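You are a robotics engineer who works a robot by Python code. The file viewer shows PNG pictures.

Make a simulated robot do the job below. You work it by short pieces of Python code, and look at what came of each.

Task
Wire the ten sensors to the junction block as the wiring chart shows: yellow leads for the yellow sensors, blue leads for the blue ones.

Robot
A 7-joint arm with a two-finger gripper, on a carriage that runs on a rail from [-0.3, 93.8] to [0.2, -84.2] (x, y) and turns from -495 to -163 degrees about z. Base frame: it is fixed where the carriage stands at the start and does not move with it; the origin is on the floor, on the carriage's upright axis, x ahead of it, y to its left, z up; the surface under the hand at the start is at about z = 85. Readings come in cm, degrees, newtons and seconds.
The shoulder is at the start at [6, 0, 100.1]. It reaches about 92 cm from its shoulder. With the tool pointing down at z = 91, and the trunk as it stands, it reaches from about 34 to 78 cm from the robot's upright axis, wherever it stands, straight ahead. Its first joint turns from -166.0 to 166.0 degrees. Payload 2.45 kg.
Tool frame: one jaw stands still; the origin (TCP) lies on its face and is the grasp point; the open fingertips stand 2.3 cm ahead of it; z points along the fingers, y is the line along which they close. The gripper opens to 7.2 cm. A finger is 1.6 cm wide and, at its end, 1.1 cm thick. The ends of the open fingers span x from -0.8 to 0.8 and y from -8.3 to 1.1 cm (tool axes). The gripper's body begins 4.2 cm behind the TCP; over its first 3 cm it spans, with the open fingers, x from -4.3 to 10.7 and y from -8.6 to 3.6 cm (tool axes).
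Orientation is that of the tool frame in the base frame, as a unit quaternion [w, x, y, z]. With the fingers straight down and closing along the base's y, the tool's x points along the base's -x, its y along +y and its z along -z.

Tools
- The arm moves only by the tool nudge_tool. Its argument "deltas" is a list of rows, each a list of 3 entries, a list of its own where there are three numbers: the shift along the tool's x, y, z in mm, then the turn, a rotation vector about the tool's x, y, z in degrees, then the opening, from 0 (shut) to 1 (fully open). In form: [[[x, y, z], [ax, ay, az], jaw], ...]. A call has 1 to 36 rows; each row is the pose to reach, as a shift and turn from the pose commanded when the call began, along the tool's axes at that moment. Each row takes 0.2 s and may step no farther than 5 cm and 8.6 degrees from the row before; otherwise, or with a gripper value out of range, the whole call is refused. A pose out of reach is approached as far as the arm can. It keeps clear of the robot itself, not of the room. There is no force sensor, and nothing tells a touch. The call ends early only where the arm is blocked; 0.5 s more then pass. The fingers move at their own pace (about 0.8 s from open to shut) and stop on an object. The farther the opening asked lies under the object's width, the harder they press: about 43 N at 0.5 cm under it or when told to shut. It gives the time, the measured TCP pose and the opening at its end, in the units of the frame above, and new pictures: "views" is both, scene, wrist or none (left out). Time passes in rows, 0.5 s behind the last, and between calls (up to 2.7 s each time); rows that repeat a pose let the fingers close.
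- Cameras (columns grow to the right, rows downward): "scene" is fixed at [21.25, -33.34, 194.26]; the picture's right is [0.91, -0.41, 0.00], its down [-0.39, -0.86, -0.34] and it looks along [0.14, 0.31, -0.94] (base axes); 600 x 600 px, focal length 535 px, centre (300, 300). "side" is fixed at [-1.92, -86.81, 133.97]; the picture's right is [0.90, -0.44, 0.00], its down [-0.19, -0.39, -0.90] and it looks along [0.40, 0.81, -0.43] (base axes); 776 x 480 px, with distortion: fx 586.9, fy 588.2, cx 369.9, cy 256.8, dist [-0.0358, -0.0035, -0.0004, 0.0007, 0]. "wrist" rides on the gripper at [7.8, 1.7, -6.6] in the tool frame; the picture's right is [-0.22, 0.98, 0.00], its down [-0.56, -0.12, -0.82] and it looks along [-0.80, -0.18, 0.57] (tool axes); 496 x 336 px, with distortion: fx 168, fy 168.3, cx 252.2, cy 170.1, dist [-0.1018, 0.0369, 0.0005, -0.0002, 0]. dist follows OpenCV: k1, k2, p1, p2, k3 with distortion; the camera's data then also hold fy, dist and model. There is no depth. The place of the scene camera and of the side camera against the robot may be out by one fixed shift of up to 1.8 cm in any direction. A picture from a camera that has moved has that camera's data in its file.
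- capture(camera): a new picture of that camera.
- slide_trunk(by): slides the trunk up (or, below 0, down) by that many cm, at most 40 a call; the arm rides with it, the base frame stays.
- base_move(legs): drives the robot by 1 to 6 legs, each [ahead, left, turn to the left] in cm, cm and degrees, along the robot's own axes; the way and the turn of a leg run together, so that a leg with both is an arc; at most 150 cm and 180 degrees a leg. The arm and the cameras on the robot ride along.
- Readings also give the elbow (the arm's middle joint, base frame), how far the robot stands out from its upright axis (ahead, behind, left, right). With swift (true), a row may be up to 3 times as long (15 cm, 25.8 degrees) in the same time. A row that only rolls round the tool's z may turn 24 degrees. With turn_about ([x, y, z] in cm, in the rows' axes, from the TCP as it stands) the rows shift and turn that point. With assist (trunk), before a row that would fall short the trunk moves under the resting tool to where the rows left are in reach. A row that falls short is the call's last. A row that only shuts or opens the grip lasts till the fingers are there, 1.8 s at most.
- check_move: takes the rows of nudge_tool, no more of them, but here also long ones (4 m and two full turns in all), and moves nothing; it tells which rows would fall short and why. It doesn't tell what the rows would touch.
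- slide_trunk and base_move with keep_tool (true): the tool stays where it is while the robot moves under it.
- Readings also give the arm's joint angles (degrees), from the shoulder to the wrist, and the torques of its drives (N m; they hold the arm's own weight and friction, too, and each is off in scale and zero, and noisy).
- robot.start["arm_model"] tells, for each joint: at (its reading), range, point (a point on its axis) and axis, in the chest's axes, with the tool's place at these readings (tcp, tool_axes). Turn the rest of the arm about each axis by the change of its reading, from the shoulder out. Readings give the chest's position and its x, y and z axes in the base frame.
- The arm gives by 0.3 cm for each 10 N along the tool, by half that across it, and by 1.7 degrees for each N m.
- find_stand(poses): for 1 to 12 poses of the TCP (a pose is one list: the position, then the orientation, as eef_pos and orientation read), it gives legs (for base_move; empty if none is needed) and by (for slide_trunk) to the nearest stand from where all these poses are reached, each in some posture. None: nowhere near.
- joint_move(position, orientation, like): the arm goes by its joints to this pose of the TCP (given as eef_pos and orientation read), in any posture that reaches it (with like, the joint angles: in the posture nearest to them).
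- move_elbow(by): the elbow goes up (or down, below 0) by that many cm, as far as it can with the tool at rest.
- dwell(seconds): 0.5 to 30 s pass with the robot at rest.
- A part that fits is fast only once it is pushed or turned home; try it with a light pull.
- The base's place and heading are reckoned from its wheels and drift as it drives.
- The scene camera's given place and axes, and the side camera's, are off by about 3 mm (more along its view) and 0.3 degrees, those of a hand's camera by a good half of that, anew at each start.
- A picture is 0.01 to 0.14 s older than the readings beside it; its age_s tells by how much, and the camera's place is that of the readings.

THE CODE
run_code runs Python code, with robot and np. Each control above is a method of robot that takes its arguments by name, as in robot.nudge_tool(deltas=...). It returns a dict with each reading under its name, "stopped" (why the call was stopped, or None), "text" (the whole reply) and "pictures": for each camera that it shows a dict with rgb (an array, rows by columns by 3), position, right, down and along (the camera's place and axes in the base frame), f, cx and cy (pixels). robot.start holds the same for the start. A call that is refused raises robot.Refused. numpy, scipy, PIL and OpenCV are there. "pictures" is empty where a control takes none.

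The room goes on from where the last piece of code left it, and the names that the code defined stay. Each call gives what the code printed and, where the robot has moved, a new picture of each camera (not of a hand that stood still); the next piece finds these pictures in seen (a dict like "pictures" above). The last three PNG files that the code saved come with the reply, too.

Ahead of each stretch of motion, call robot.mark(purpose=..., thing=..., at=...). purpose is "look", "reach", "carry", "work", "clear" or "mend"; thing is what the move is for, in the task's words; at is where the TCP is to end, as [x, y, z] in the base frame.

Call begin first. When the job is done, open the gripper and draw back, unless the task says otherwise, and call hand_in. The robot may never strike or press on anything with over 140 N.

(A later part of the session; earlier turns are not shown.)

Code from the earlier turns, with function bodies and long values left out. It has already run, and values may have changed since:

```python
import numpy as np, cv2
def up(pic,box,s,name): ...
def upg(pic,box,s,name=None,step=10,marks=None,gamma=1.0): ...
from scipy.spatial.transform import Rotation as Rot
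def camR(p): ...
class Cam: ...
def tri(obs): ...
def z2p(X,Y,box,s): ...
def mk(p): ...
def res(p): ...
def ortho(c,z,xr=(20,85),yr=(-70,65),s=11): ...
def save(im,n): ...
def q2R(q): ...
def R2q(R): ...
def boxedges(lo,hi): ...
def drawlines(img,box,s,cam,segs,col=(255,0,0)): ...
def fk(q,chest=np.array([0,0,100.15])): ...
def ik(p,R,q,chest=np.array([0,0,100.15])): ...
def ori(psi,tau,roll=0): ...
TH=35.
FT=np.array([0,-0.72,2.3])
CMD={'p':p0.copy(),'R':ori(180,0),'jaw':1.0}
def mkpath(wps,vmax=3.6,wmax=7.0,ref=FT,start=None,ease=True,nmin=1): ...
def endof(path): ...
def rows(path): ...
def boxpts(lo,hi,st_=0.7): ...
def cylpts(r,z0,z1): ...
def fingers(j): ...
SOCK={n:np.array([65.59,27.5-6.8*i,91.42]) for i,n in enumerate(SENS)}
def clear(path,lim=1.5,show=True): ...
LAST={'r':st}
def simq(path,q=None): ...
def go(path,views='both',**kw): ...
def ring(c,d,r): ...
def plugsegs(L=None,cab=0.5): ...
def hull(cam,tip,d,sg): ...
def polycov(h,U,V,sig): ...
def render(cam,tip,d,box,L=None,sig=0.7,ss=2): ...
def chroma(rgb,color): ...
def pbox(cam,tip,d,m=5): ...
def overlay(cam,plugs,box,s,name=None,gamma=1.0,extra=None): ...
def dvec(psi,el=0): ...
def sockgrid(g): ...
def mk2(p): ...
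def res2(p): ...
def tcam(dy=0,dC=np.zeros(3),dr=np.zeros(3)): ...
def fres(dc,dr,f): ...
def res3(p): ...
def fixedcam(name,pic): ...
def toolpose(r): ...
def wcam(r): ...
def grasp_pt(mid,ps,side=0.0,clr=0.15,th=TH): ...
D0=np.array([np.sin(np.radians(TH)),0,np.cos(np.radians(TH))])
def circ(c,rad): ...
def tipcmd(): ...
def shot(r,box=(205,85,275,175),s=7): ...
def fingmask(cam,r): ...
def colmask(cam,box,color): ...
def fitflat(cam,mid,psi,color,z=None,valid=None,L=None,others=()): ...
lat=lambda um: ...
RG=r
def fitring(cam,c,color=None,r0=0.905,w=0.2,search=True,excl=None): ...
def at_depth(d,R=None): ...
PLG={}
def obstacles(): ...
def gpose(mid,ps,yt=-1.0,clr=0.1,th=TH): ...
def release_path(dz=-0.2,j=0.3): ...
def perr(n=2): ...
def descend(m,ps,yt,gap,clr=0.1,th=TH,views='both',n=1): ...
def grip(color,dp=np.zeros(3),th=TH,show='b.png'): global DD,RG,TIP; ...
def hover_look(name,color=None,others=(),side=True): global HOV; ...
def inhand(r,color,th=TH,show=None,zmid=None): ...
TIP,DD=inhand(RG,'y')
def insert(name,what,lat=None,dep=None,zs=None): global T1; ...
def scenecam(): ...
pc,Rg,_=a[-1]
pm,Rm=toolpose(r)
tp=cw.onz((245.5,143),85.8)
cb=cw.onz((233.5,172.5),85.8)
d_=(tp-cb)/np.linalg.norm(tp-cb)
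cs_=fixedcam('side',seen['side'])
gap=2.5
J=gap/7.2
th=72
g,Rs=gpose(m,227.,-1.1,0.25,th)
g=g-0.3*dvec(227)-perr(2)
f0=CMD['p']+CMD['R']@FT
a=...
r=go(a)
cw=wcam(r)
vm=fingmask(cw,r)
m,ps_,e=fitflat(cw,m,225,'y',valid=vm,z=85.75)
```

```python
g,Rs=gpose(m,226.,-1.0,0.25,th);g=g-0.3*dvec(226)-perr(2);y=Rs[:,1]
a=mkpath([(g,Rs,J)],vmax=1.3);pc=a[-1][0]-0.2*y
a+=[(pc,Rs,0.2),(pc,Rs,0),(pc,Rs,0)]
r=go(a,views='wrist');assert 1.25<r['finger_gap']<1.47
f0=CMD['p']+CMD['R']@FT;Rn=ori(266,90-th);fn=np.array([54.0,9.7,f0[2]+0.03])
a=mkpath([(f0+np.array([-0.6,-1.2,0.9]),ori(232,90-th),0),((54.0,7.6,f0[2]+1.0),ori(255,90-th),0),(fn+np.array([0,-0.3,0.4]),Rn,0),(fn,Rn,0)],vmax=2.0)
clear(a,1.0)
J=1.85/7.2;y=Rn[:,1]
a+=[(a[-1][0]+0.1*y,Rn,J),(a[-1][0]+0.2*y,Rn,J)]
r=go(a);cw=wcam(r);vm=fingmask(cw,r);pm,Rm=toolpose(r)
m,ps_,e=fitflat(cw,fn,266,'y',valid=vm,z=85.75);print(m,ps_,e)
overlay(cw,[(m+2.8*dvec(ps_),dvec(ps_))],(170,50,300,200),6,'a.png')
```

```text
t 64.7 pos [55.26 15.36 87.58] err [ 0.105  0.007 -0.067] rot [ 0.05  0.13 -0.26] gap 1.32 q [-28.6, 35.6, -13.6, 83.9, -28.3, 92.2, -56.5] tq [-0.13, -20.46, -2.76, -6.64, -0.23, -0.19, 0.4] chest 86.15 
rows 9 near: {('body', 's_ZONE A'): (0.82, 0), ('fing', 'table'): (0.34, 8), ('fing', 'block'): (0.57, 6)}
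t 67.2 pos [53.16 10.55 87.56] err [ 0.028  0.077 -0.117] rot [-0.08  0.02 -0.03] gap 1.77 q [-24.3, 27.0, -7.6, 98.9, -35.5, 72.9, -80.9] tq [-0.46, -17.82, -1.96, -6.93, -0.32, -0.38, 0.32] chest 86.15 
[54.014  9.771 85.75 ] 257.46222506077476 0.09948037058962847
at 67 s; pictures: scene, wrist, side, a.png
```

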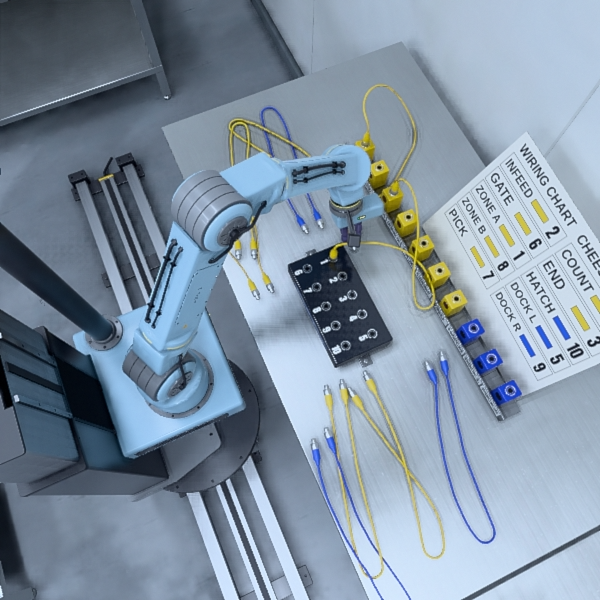

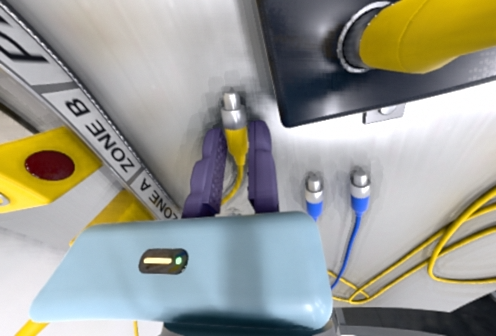

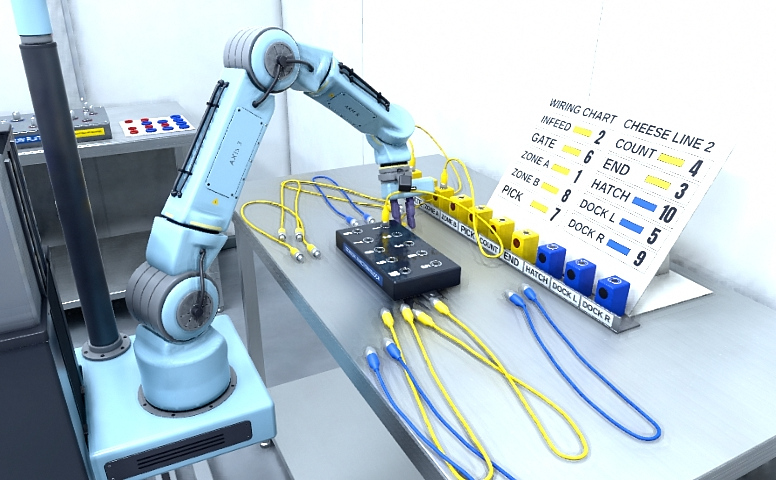

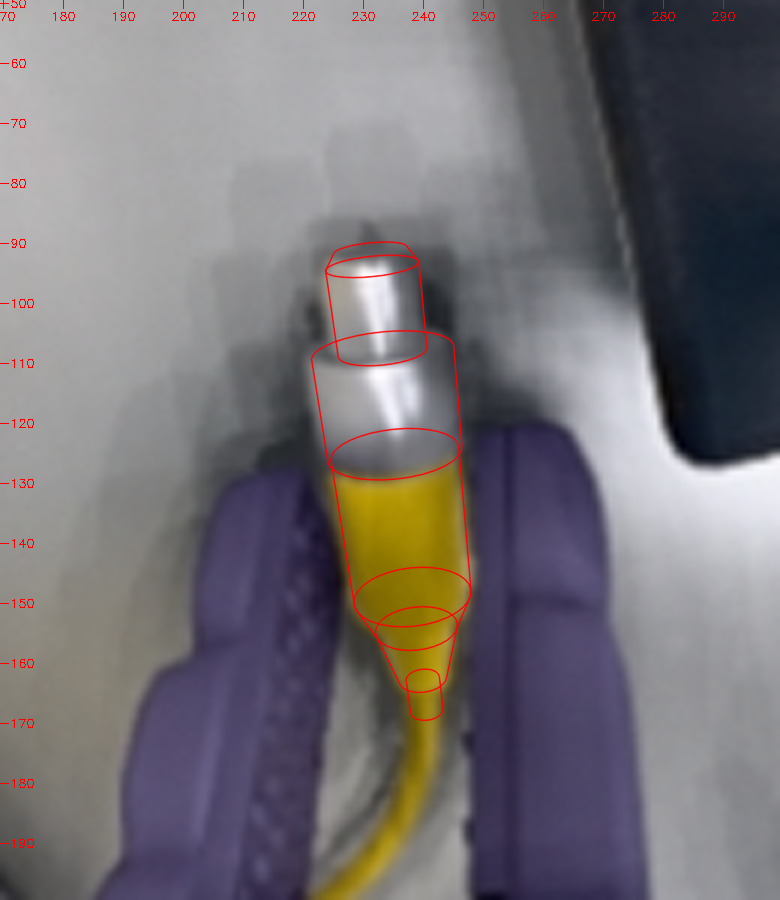

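```python
g,Rg=gpose(m,265.,-0.9,0.2);g=g-perr(2);f0=CMD['p']+CMD['R']@FT
a=mkpath([((f0+g)/2+np.array([0,0,0.15]),ori(265.5,37),J),(g,Rg,J)]);clear(a,1.0)
r=go(a);cw=wcam(r);vm=fingmask(cw,r);pm,Rm=toolpose(r)
m,ps_,e=fitflat(cw,m,258,'y',valid=vm,z=85.75);print(m,ps_,e,'in tool',Rm.T@(m-pm),(Rm.T@(m-pm))@D0)
overlay(cw,[(m+2.8*dvec(ps_),dvec(ps_))],(170,70,290,210),5,'a.png')
```

```text
rows 8 near: {('fing', 'table'): (0.28, 7), ('fing', 'block'): (0.85, 3), ('body', 'rail'): (0.68, 7)}
t 69.2 pos [53.49 11.39 87.07] err [ 0.24   0.1   -0.088] rot [ 0.01 -0.26 -0.07] gap 1.77 q [-41.7, 39.8, -20.7, 92.3, -64.1, 97.9, -77.4] tq [-0.71, -19.64, -4.36, -5.88, -0.9, -0.02, 0.44] chest 86.1 
[54.077  9.842 85.75 ] 257.3306883739642 0.10839992882510963 in tool [-0.284 -0.872  1.952] 1.4362045525401057
at 69 s; pictures: scene, wrist, side, a.png
```

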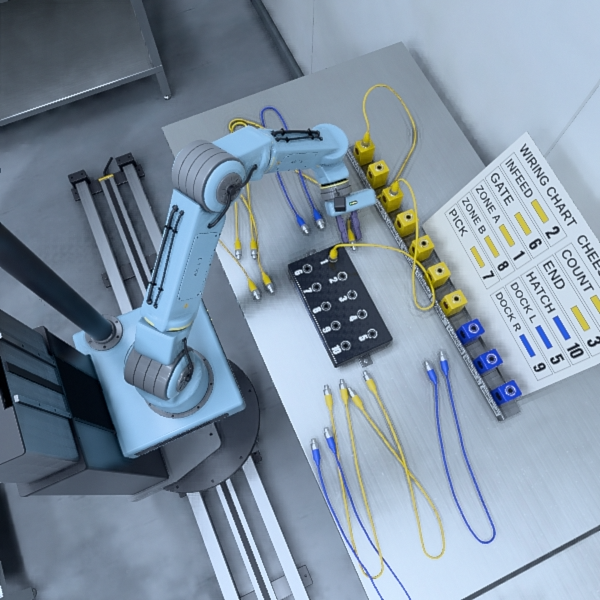

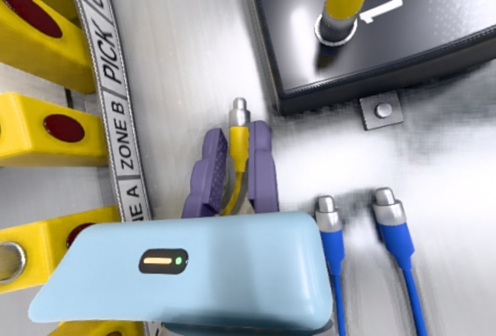

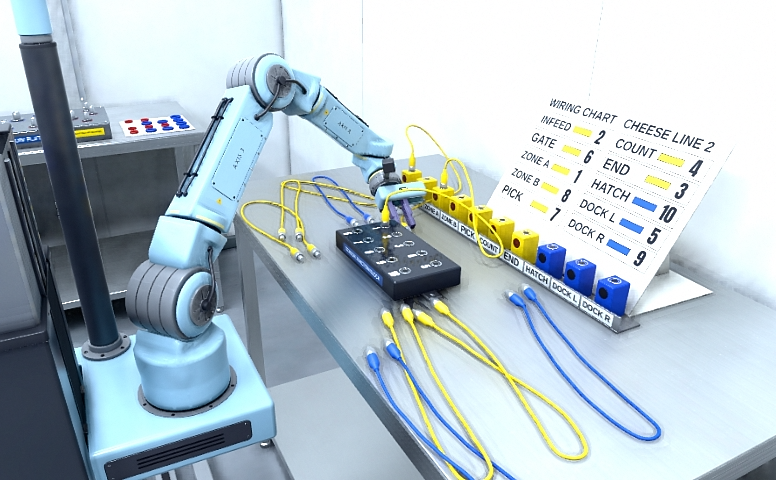

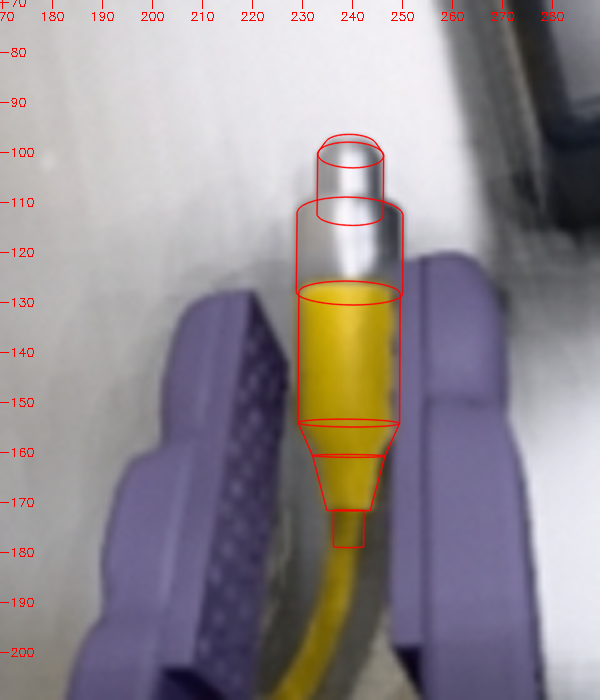

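```python
robot.mark(purpose='reach',thing='second yellow lead, second plug',at=[float(v) for v in CMD['p']])
grip('y',-0.1*dvec(265)-0.1*CMD['R'][:,1])
tip0=tipcmd();S=SOCK['2'];Ri=ori(208,-TH)
a=mkpath([(tip0+np.array([-0.3,1.5,5]),ori(262,48),0),((52,8.5,97),ori(245,15),0),((49,3,97.5),ori(222,-20),0),((47.9,1.4,94),ori(209,-34),0),(S+np.array([0,0,2.2]),Ri,0)],ref=TIP)
clear(a);print(simq(a)[-1]);print(robot.check_move(deltas=rows(a))['text'])
robot.mark(purpose='carry',thing='yellow lead, plug to port 2',at=[float(v) for v in S-np.array([0,0,1.0])-Ri@TIP])
r=go(a);hover_look('2',others=('3','7','6'))
```

```text
t 70.3 pos [53.45 11.48 87.08] err [ 0.092  0.099 -0.078] rot [ 0.05 -0.23  0.  ] gap 1.33 q [-41.7, 39.9, -20.7, 92.1, -64.1, 98.1, -77.5] tq [0.46, -20.01, -4.09, -5.27, -0.72, -0.16, 0.44] chest 86.1 
in hand mid [-0.247 -0.701  2.154] dir [0.574 0.035 0.818] e 0.09 tcp z 87.08 n -1.44 depth corr 0.19 axial 1.62
TIP [ 1.226 -0.72   4.594]
rows 20 near: {('body', 'rail'): (0.98, 0), ('fing', 'table'): (1.07, 0), ('fing', 'block'): (1.06, 0)}
[-19.965  -1.773 -25.906 128.774  31.479  33.327 -74.113]
every row is in reach
t 74.7 pos [45.95  1.41 95.33] err [ 0.068  0.03  -0.037] rot [-0.11  0.08 -0.01] gap 1.33 q [-18.0, -1.3, -23.9, 128.7, 31.6, 33.0, -73.9] tq [0.69, -7.3, -1.48, -7.37, 0.0, -0.54, 0.32] chest 86.1 
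  2 [47.732  1.557 88.7  ] d [0.072 0.047] r 0.915 e 19.4
  3 [47.732 -3.096 88.7  ] d [ 0.072 -0.006] r 0.91 e 20.3
  7 [41.682  1.561 88.7  ] d [0.022 0.051] r 0.846 e 11.1
  6 [41.638  6.205 88.7  ] d [-0.022  0.095] r 0.929 e 23.3
tip [47.719  1.487 90.788] socket-tip [ 0.013  0.07  -2.088] lat 0.06 depth 0.044
at 75 s; pictures: scene, wrist, side, b.png, a.png
```

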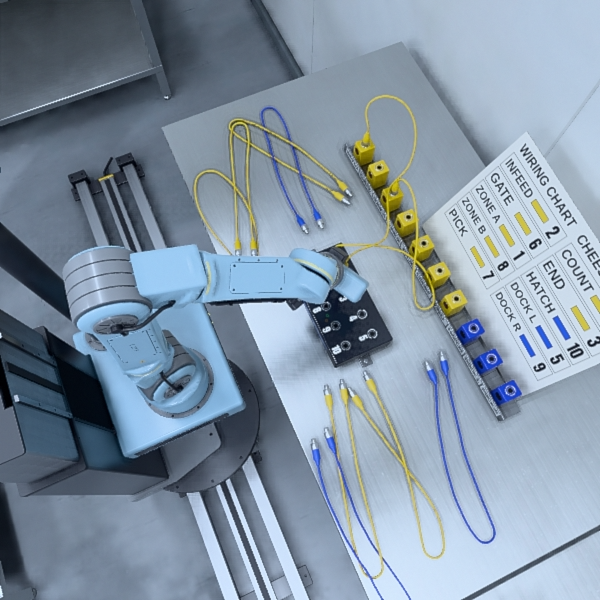

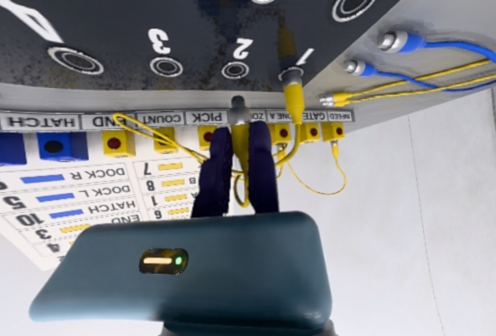

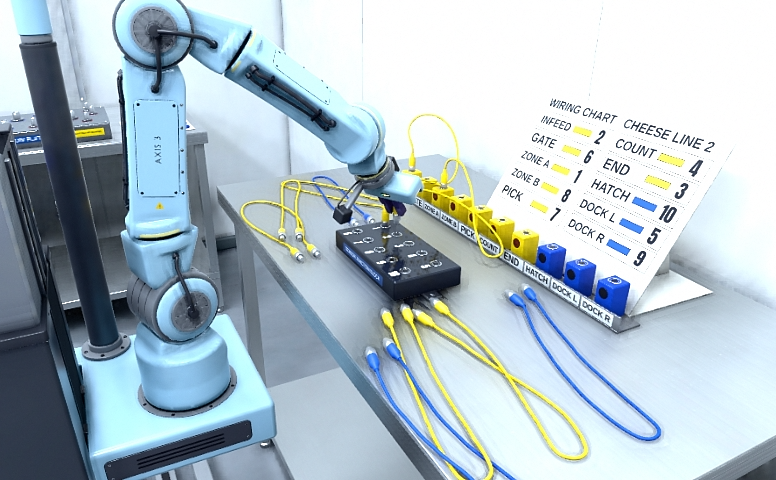

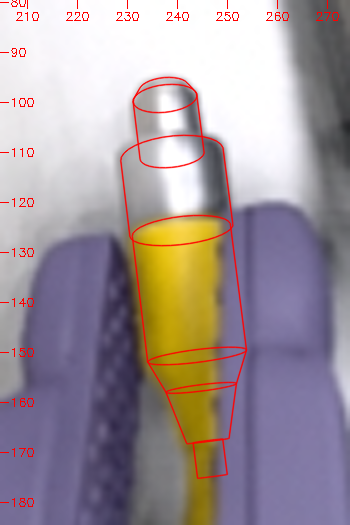

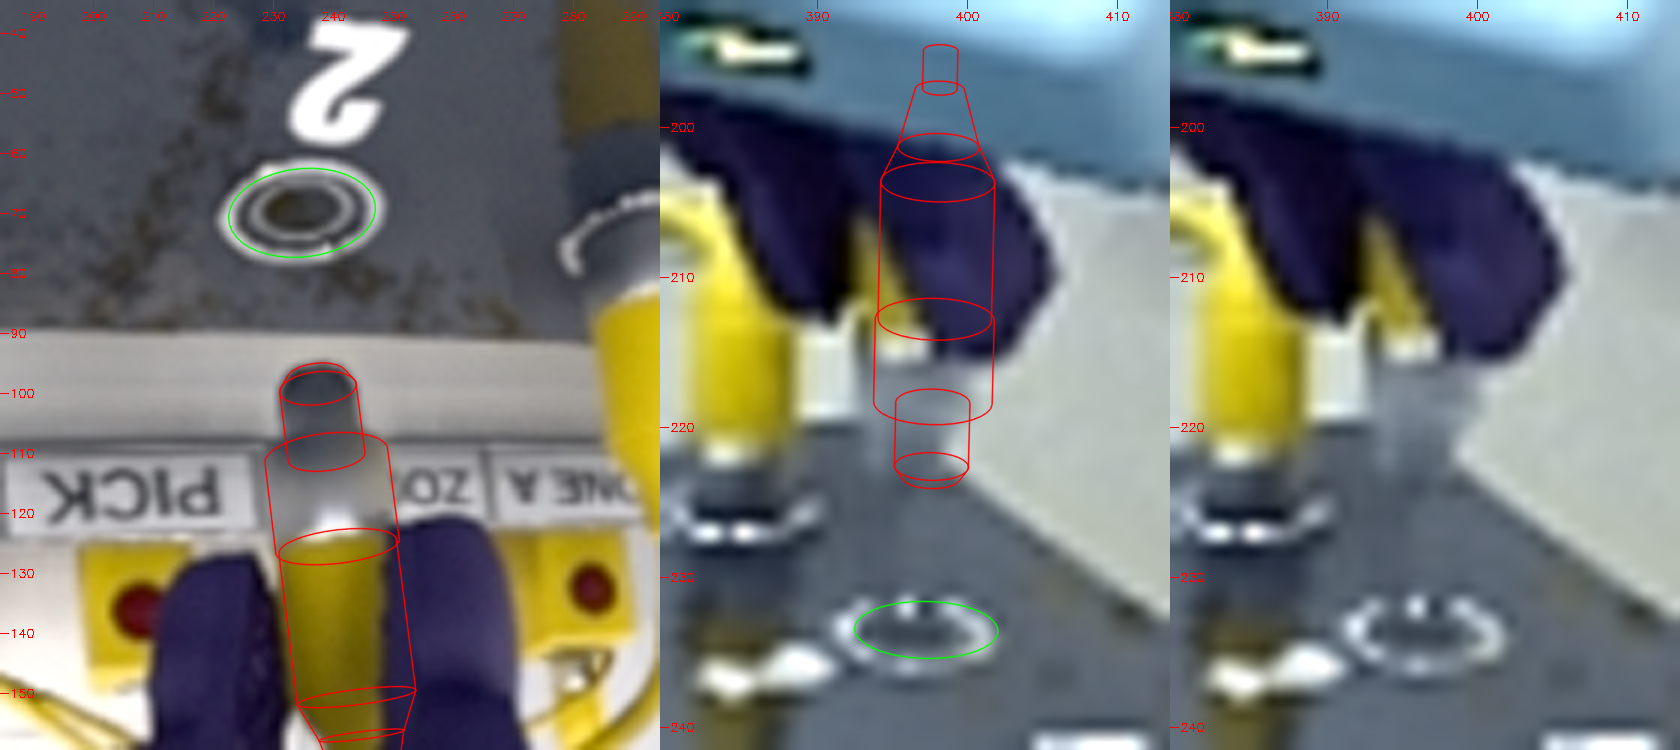

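```python
def inhand(r,color,th=TH,show=None,zmid=None):
    cw=wcam(r);pm,Rm=toolpose(r);vm=fingmask(cw,r)
    d0=np.array([np.sin(np.radians(th)),0,np.cos(np.radians(th))]);m0=pm+Rm@(np.array([0,-0.7,2.3])-0.4*d0);dd=Rm@d0
    m,ps,e=fitflat(cw,m0,np.degrees(np.arctan2(dd[1],dd[0])),color,valid=vm,z=zmid)
    mt=Rm.T@(m-pm);dt=Rm.T@dvec(ps);n_=np.array([d0[2],0,-d0[0]]);Ct=Rm.T@(cw.C-pm)
    aa=float(np.clip(0.3*(mt[1]+0.752)/0.21-0.06,-0.25,0.15))
    print('in hand mid',mt,'dir',dt,'e',round(e,2),'tcp z',pm[2].round(2),'n',(mt@n_).round(2),'depth corr',round(aa,2),'axial',(mt@d0).round(2))
    mt=Ct+(mt-Ct)*(1+aa/((Ct-mt)@n_))
    dt[1]=0;dt/=np.linalg.norm(dt);mt[1]=-0.71
    if show: overlay(cw,[(pm+Rm@(mt+2.8*dt),Rm@dt)],(205,80,275,185),4,show)
    return mt+2.8*dt,dt
TIP,DD=inhand(RG,'y');print(TIP)
insert('2','yellow lead at port 2')
```

```text
in hand mid [-0.247 -0.701  2.154] dir [0.574 0.035 0.818] e 0.09 tcp z 87.08 n -1.44 depth corr 0.01 axial 1.62
[ 1.351 -0.71   4.456]
corr lat 0.05 dep 0.23 dz -2.13
t 75.9 pos [46.06  1.57 92.83] err [0.002 0.041 0.144] rot [-0.4  -0.14 -0.09] gap 1.33 q [-17.6, 1.1, -23.9, 131.5, 41.8, 29.4, -82.7] tq [-0.11, -6.67, -1.32, -4.05, -0.16, -0.13, 0.36] chest 86.11 
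   tip [47.637  1.599 88.387] camz 93.736
depth 0.31
t 76.8 pos [46.16  1.59 92.05] err [0.102 0.061 0.564] rot [ 0.16 -0.86 -0.1 ] gap 1.33 q [-17.0, 1.9, -23.7, 132.5, 47.2, 28.5, -88.0] tq [0.57, -1.2, -1.32, 0.19, -0.6, -0.27, 0.32] chest 86.13 
   tip [47.673  1.645 87.683] camz 92.874
depth 1.02
t 77.4 pos [46.2   1.53 92.16] err [ 0.142  0.001 -0.276] rot [-0.15  0.22 -0.38] gap 1.33 q [-17.3, 1.8, -23.8, 131.8, 43.4, 29.3, -84.3] tq [-1.16, -9.2, -1.02, -8.78, 0.64, -0.22, 0.27] chest 86.05 
   tip [47.678  1.584 87.732] camz 93.175
depth 0.97
at 77 s; pictures: scene, wrist, side, a.png
```

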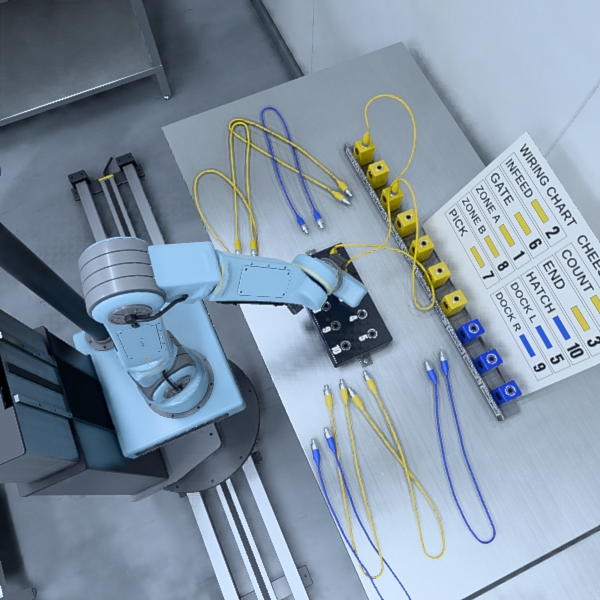

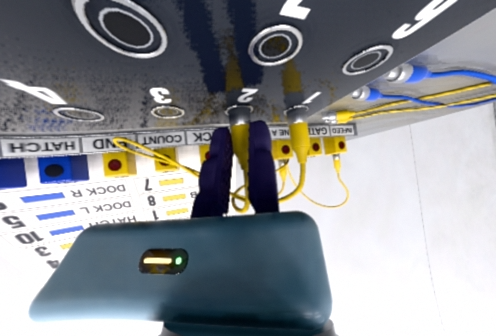

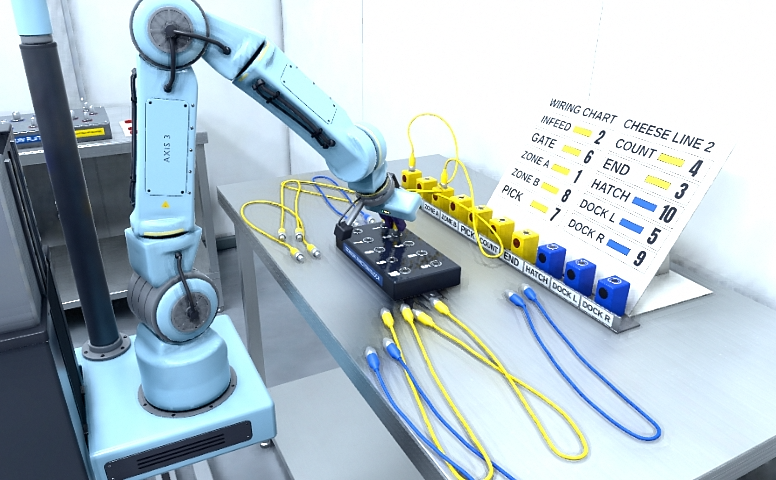

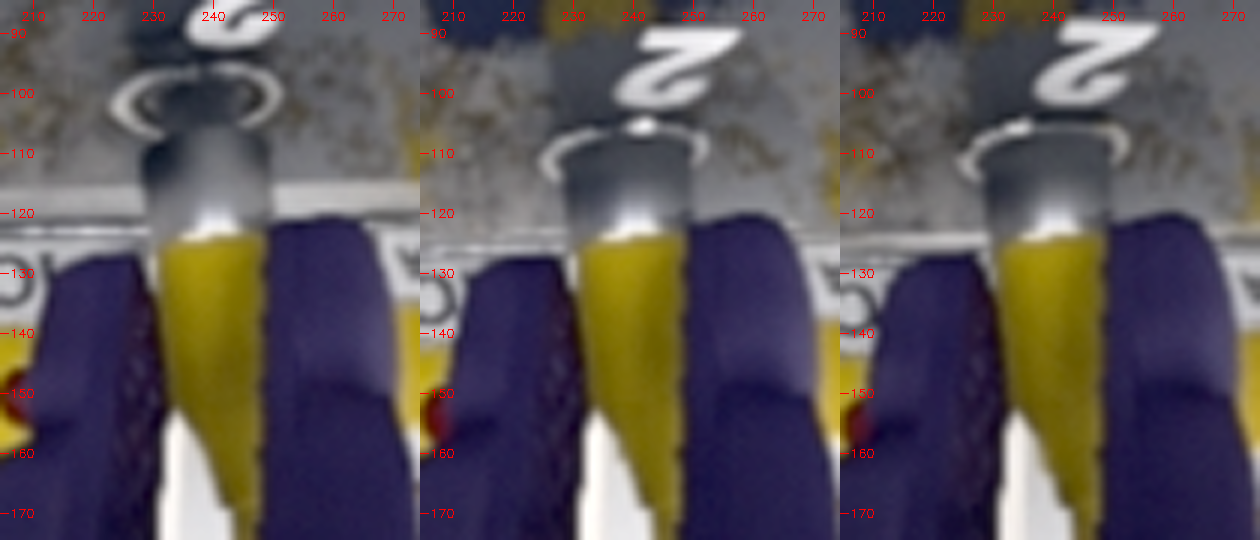

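```python
csn=scenecam();save(ortho(csn,85.6,xr=(22,72),yr=(-66,-5),s=20),'a.png')
for n,uv,ps,colr in [('RB1i',(431,374),80,'b'),('RB1o',(445,366),75,'b'),('RY2a',(371,384),85,'y'),('RY2b',(355,399),100,'y'),('RY3a',(344,394),74,'y'),('RY3b',(328,399),74,'y'),('RB2a',(330,442),85,'b'),('RB2b',(315,454),76,'b')]:
    m,ps,e=fitflat(csn,csn.onz(uv,85.64),ps,colr);PLG[n]=(m,ps,colr);print(n,m,round(ps,1),round(e,2))
overlay(csn,[(m+2.8*dvec(ps),dvec(ps)) for m,ps,c in PLG.values()],(300,340,480,470),6,'b.png')
```

```text
RB1i [ 55.492 -24.101  85.64 ] 82.1 0.16
RB1o [ 58.755 -23.521  85.64 ] 72.3 0.12
RY2a [ 43.299 -20.758  85.64 ] 89.9 0.15
RY2b [ 39.223 -22.488  85.64 ] 97.6 0.31
RY3a [ 37.663 -20.317  85.64 ] 72.7 0.15
RY3b [ 34.278 -20.05   85.64 ] 74.2 0.13
RB2a [ 31.015 -27.659  85.64 ] 84.6 0.1
RB2b [ 27.503 -28.573  85.64 ] 75.5 0.14
at 77 s; pictures: a.png, b.png
```

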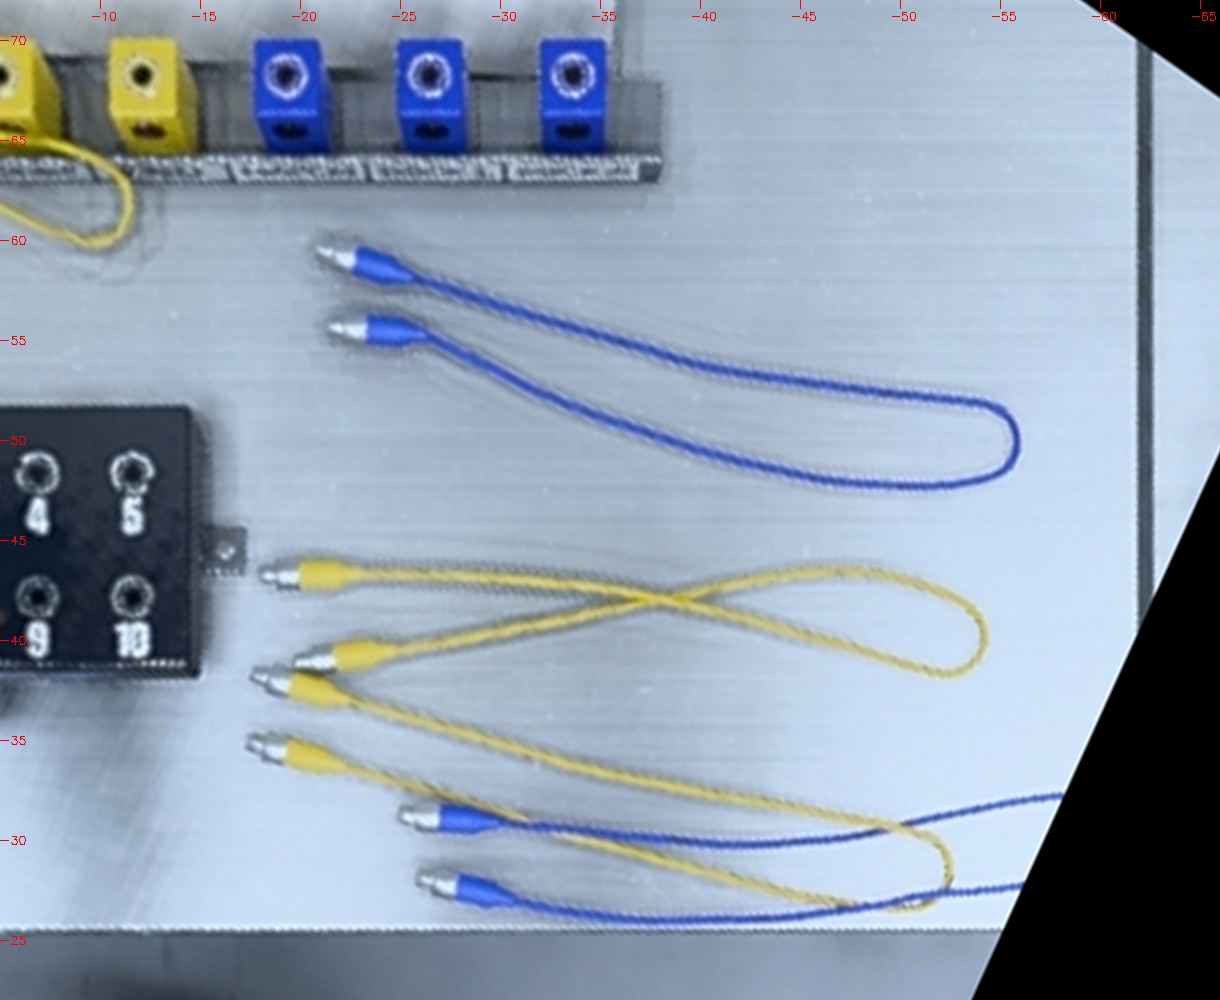

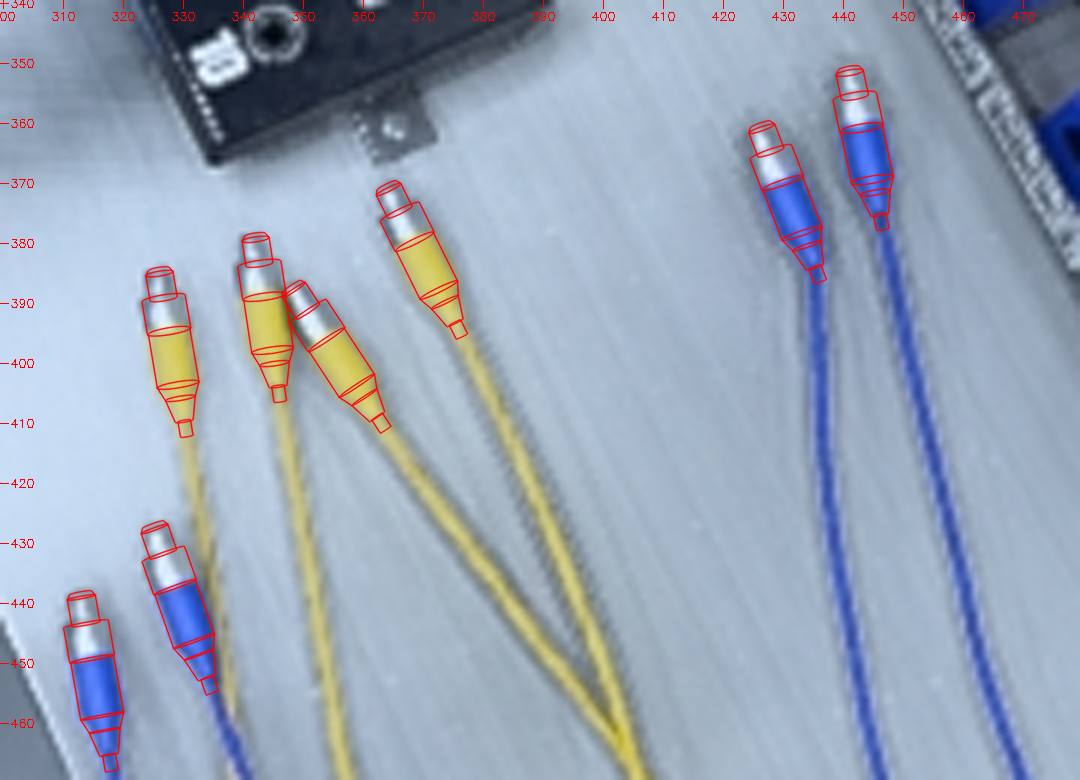

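```python
def reach(m,ps,color,vias,what,prev,gap=2.1,yt=-1.05,back=2.5,up=3.8,relj=0.3,ret=3.0,retup=0.6,th=TH,rel_dz=-0.25):
    global TG
    J=gap/7.2;g,Rg=gpose(m,ps,yt,th=th);pre=g-back*dvec(ps)+np.array([0,0,up])
    rel=release_path(rel_dz,relj);e0=endof(rel);f0=e0['p']+e0['R']@FT
    a=mkpath([(f0-ret*e0['R'][:,2]+np.array([0,0,retup]),e0['R'],relj)]+[(p,R,J if abs(J-relj)>0.045 else relj) for p,R in vias]+[(pre,Rg,J if abs(J-relj)>0.045 else relj)],start=e0)
    o=clear(a[2:]);t=robot.check_move(deltas=rows((rel+a)[:36]))['text'];print(t,simq(rel+a)[-1].round(0))
    assert 'every row' in t and all(v[0]>0.25 for v in o.values())
    robot.mark(purpose='clear',thing=prev,at=[float(v) for v in a[2][0]])
    go(rel,views='none')
    robot.mark(purpose='reach',thing=what,at=[float(v) for v in g-Rg@FT])
    go(a);pre_look(m,ps,color)
def pre_look(m,ps,color,others=()):
    global TG
    r=LAST['r'];cw=wcam(r);vm=fingmask(cw,r)
    m1,ps1,e=fitflat(cw,m,ps,color,valid=vm,z=85.7,others=others);print('plug',m1,round(ps1,1),'e',round(e,2),'moved',(m1-m)[:2]);TG=(m1,ps1,color)
    overlay(cw,[(m1+2.8*dvec(ps1),dvec(ps1))],(165,50,315,200),5,'a.png')
m,ps,colr=PLG['RB1o']
reach(m,ps,colr,[((46,-8,99),ori(170,-12)),((54,-22,96),ori(105,32))],'blue lead, first plug','yellow lead, plug in port 2')
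```

```text
rows 25 near: {}
every row is in reach [ 24.  51. -36.  67.  17. 139.  -4.]
t 78.1 pos [45.9   1.96 91.98] err [ 0.006  0.122 -0.206] rot [-0.21  0.32 -0.26] gap 2.09 q [-17.6, 1.6, -23.5, 132.2, 43.5, 28.7, -83.6] tq [0.04, -8.61, -0.92, -6.64, 0.13, -0.52, 0.22] chest 86.1 
t 83.8 pos [ 58.54 -27.54  90.58] err [-0.004  0.095 -0.195] rot [-0.03 -0.18 -0.09] gap 2.09 q [23.7, 51.7, -35.9, 66.7, 17.3, 138.2, -4.3] tq [-0.09, -24.46, -4.82, -6.22, 0.58, 0.53, 0.47] chest 86.11 
plug [ 58.731 -23.467  85.7  ] 73.2 e 0.05 moved [-0.024  0.053]
at 84 s; pictures: scene, wrist, side, a.png
```

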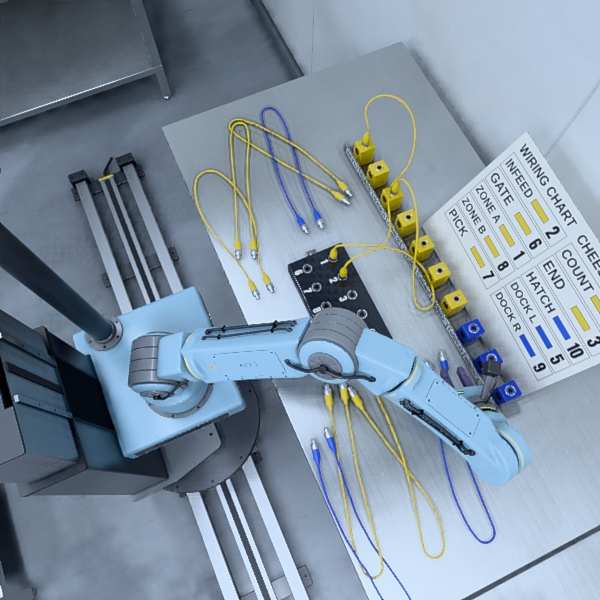

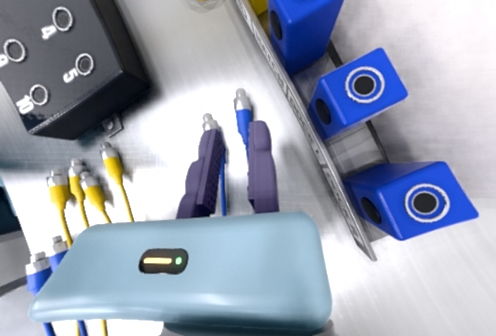

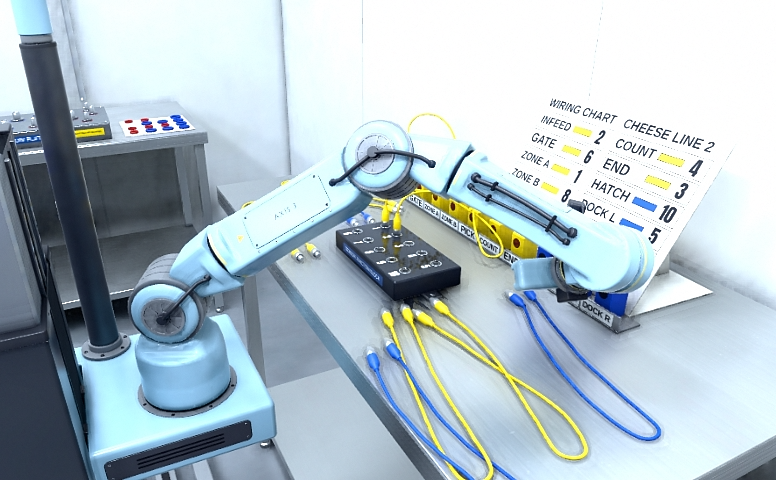

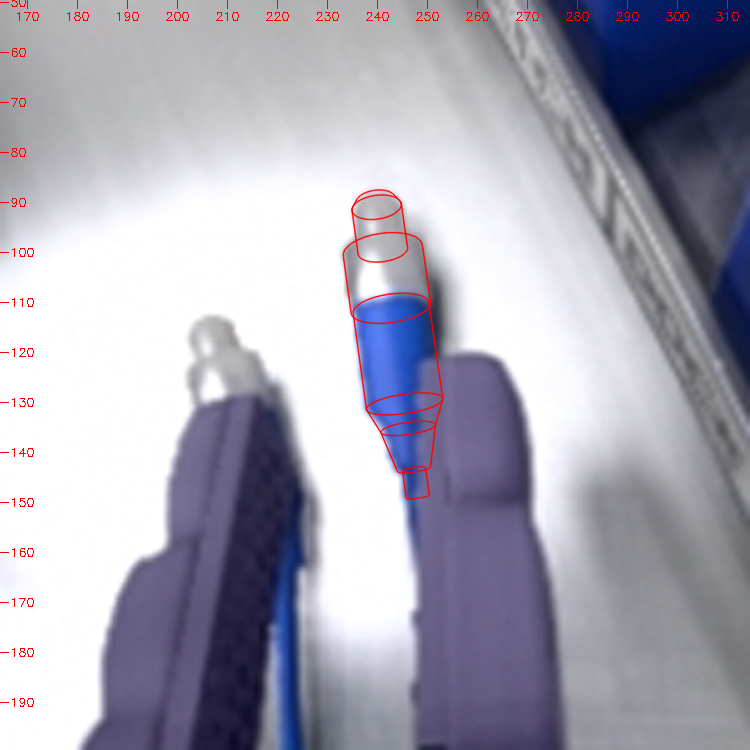

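```python
def pick(ps=None,yt=-1.05,clr=0.15,shift=-0.25,ds=0.0):
    global TIP,DD,RG
    m,ps1,color=TG;ps=ps1 if ps is None else ps;J=CMD['jaw']
    g,Rg=gpose(m,ps,yt,clr);g=g-perr(2)-ds*dvec(ps)
    a=mkpath([(g+np.array([0,0,1.7])-0.3*dvec(ps),Rg,J),(g,Rg,J)],vmax=2.0);o=clear(a,0.5)
    assert all(v[0]>-0.1 for v in o.values())
    pc=a[-1][0]+shift*Rg[:,1]
    r=go(a+[(a[-1][0],Rg,J),(pc,Rg,J*0.8),(pc,Rg,0),(pc,Rg,0)],views='wrist');RG=r
    TIP,DD=inhand(r,color,show='b.png');print('TIP',TIP)
    assert 1.25<r['finger_gap']<1.47 and 1.1<(TIP-2.8*DD)@D0<2.2
def carry(name,psi,vias,what,others=(),lift=(0,0,4.2),dtau=-5,hov=2.2):
    global Ri
    tip0=tipcmd();S=SOCK[name];Ri=ori(psi,-TH);R0_=CMD['R']
    Rl=Rot.from_rotvec(R0_[:,1]*np.radians(dtau)).as_matrix()@R0_
    e=perr(2)*np.array([1,1,0.5])
    a=mkpath([(tip0+np.array(lift),Rl,0)]+[(p,R,0) for p,R in vias]+[(S+np.array([0,0,hov])-e,Ri,0)],ref=TIP)
    o=clear(a);t=robot.check_move(deltas=rows(a[:36]))['text'];print(t,simq(a)[-1].round(0))
    assert 'every row' in t and all(v[0]>0.2 for v in o.values())
    robot.mark(purpose='carry',thing=what,at=[float(v) for v in S-np.array([0,0,1.0])-Ri@TIP])
    go(a);hover_look(name,others=others)
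pick()
carry('DOCK L',150,[((59.5,-23,93.5),ori(95,22)),((62.5,-25.5,95.5),ori(128,-14)),((65.2,-26.6,95),ori(147,-32))],'blue lead, plug to sensor DOCK L',others=('DOCK R',))
```

```text
rows 4 near: {('fing', 'table'): (0.32, 3)}
t 85.7 pos [ 59.25 -25.2   87.13] err [ 0.191  0.031 -0.066] rot [-0.08 -0.04 -0.17] gap 1.32 q [19.4, 53.4, -38.7, 72.0, 21.8, 134.5, -6.4] tq [0.28, -23.28, -4.94, -5.58, 0.52, 0.67, 0.43] chest 86.08 
in hand mid [-0.313 -0.656  2.071] dir [0.574 0.008 0.819] e 0.03 tcp z 87.09 n -1.44 depth corr 0.08 axial 1.52
TIP [ 1.241 -0.71   4.422]
rows 21 near: {('fing', 'table'): (1.15, 0)}
every row is in reach [ -1.  31. -37.  83.  15.  44. -23.]
t 90.3 pos [ 64.88 -25.4   97.74] err [ 0.042  0.179 -0.166] rot [-0.14  0.08  0.04] gap 1.32 q [-1.1, 31.1, -36.5, 83.0, 14.4, 43.5, -22.8] tq [0.22, -19.14, -4.0, -8.4, -0.2, -0.81, 0.21] chest 86.05 
  DOCK L [ 65.819 -26.757  91.31 ] d [-0.061  0.133] r 0.9 e 19.3
  DOCK R [ 65.829 -33.514  91.31 ] d [-0.051  0.176] r 0.896 e 17.2
tip [ 65.792 -26.806  93.44 ] socket-tip [ 0.027  0.05  -2.13 ] lat 0.06 depth -0.002
at 90 s; pictures: scene, wrist, side, b.png, a.png
```

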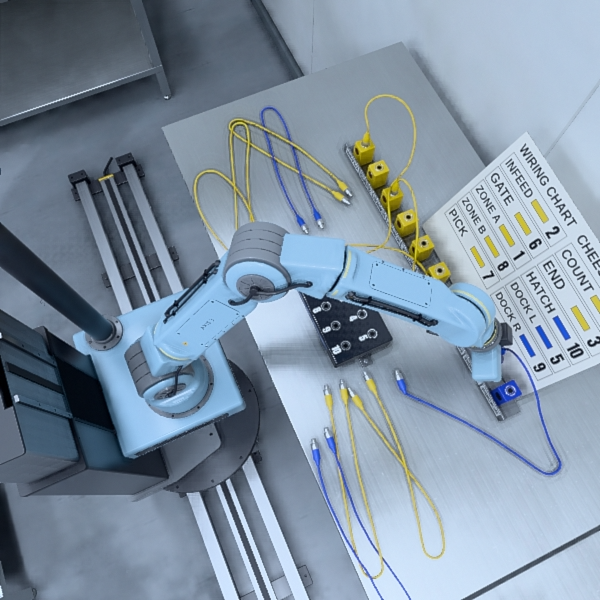

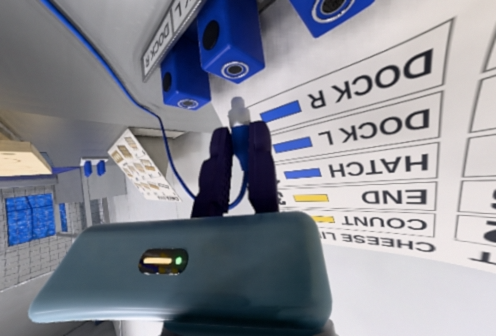

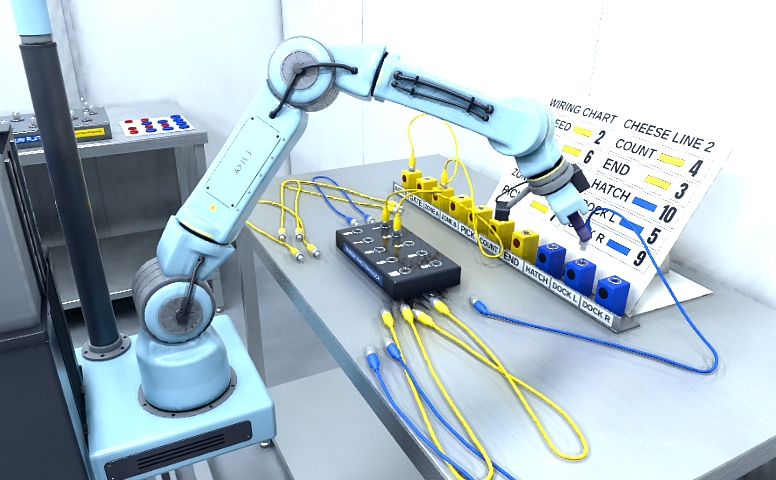

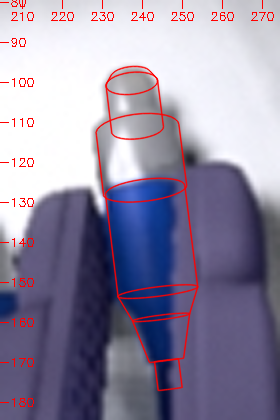

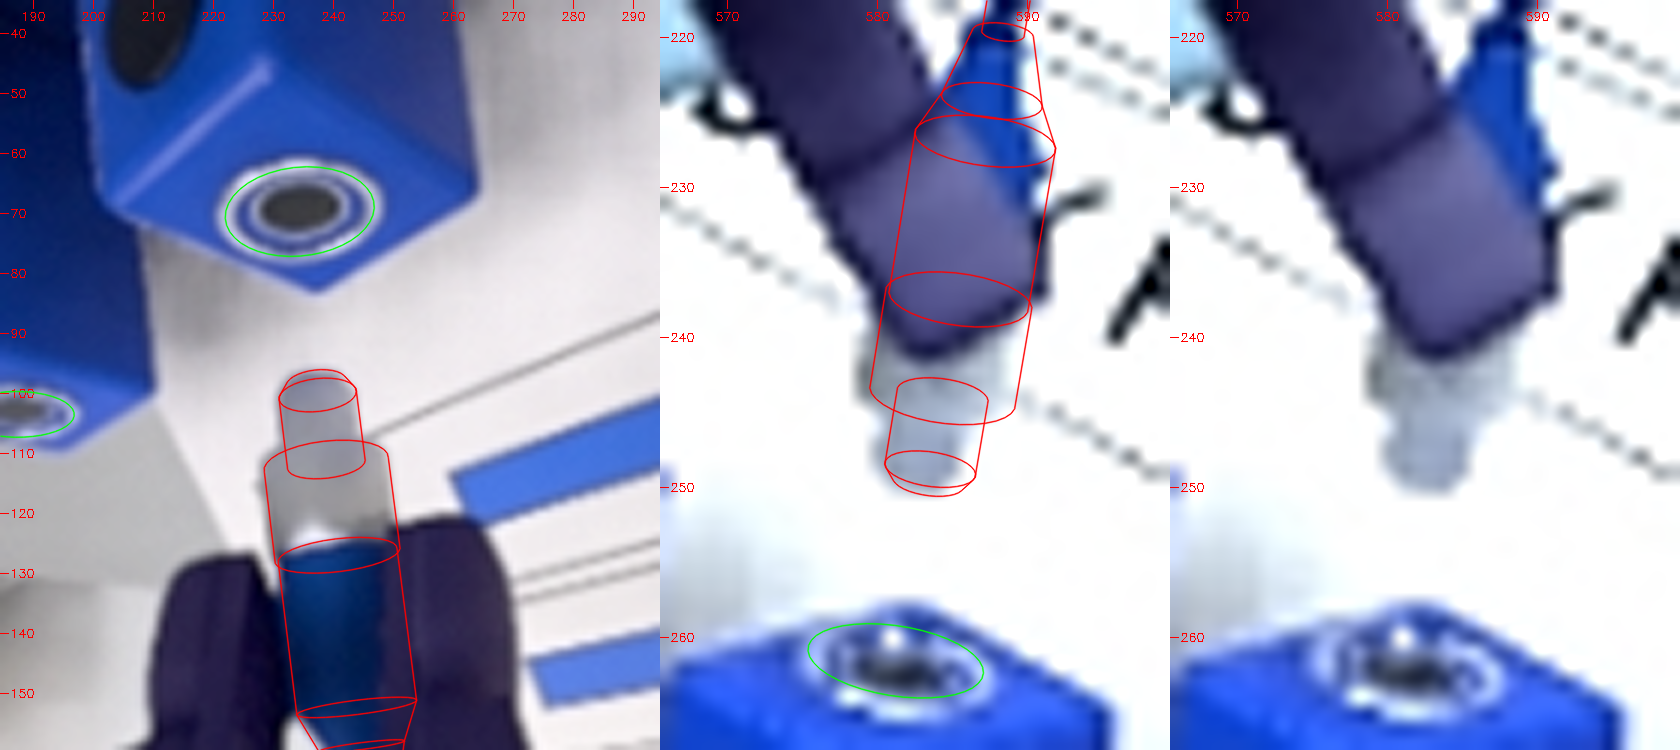

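```python
def inhand(r,color,th=TH,show=None,zmid=None):
    cw=wcam(r);pm,Rm=toolpose(r);vm=fingmask(cw,r)
    d0=np.array([np.sin(np.radians(th)),0,np.cos(np.radians(th))]);m0=pm+Rm@(np.array([0,-0.7,2.3])-0.4*d0);dd=Rm@d0
    m,ps,e=fitflat(cw,m0,np.degrees(np.arctan2(dd[1],dd[0])),color,valid=vm,z=zmid or 85.71)
    mt=Rm.T@(m-pm);dt=Rm.T@dvec(ps);n_=np.array([d0[2],0,-d0[0]])
    print('in hand mid',mt,'dir',dt,'e',round(e,2),'tcp z',pm[2].round(2),'n',(mt@n_).round(2),'axial',(mt@d0).round(2))
    dt[1]=0;dt/=np.linalg.norm(dt);mt[1]=-0.71
    if show: overlay(cw,[(pm+Rm@(mt+2.8*dt),Rm@dt)],(205,80,275,185),4,show)
    return mt+2.8*dt,dt
def shot(r,box=(212,88,268,135),s=6):
    cw=wcam(r);return upg(cw.rgb,box,s,gamma=0.7)
TIP,DD=inhand(RG,'b');print(TIP)
insert('DOCK L','blue lead at DOCK L')
csn=scenecam();m,ps,e=fitflat(csn,csn.onz((402,383),85.64),90,'b');print(m,ps,e);PLG['RB1i']=(m,ps,'b')
overlay(csn,[(m+2.8*dvec(ps),dvec(ps))],(340,350,450,430),6,'b.png')
```

```text
in hand mid [-0.267 -0.632  2.015] dir [0.574 0.009 0.819] e 0.03 tcp z 87.09 n -1.37 axial 1.5
[ 1.34  -0.71   4.308]
corr lat 0.06 dep 0.15 dz -2.17
t 91.5 pos [ 64.95 -25.47  95.32] err [-0.044  0.13   0.131] rot [-0.2  -0.13  0.06] gap 1.32 q [-1.2, 32.6, -36.5, 85.6, 18.6, 39.3, -24.2] tq [0.08, -17.3, -4.17, -5.38, -0.09, -0.53, 0.29] chest 86.1 
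depth 0.25
t 92.4 pos [ 64.97 -25.53  94.52] err [-0.024  0.07   0.531] rot [-0.46 -0.55  0.14] gap 1.32 q [-1.0, 32.7, -35.9, 86.7, 19.7, 37.2, -24.3] tq [0.53, -11.48, -2.73, -0.7, -0.33, 0.55, 0.2] chest 86.1 
depth 1.02
t 93.3 pos [ 65.02 -25.56  94.55] err [ 0.026  0.04  -0.389] rot [-0.03  0.09  0.1 ] gap 1.32 q [-1.0, 32.9, -36.1, 86.0, 18.9, 38.8, -24.2] tq [-0.45, -20.83, -4.92, -10.02, 0.07, -1.19, 0.28] chest 86.06 
depth 1.01
[ 50.078 -23.437  85.64 ] 88.27575176306797 0.1828405078006962
at 93 s; pictures: scene, wrist, side, a.png, b.png
```

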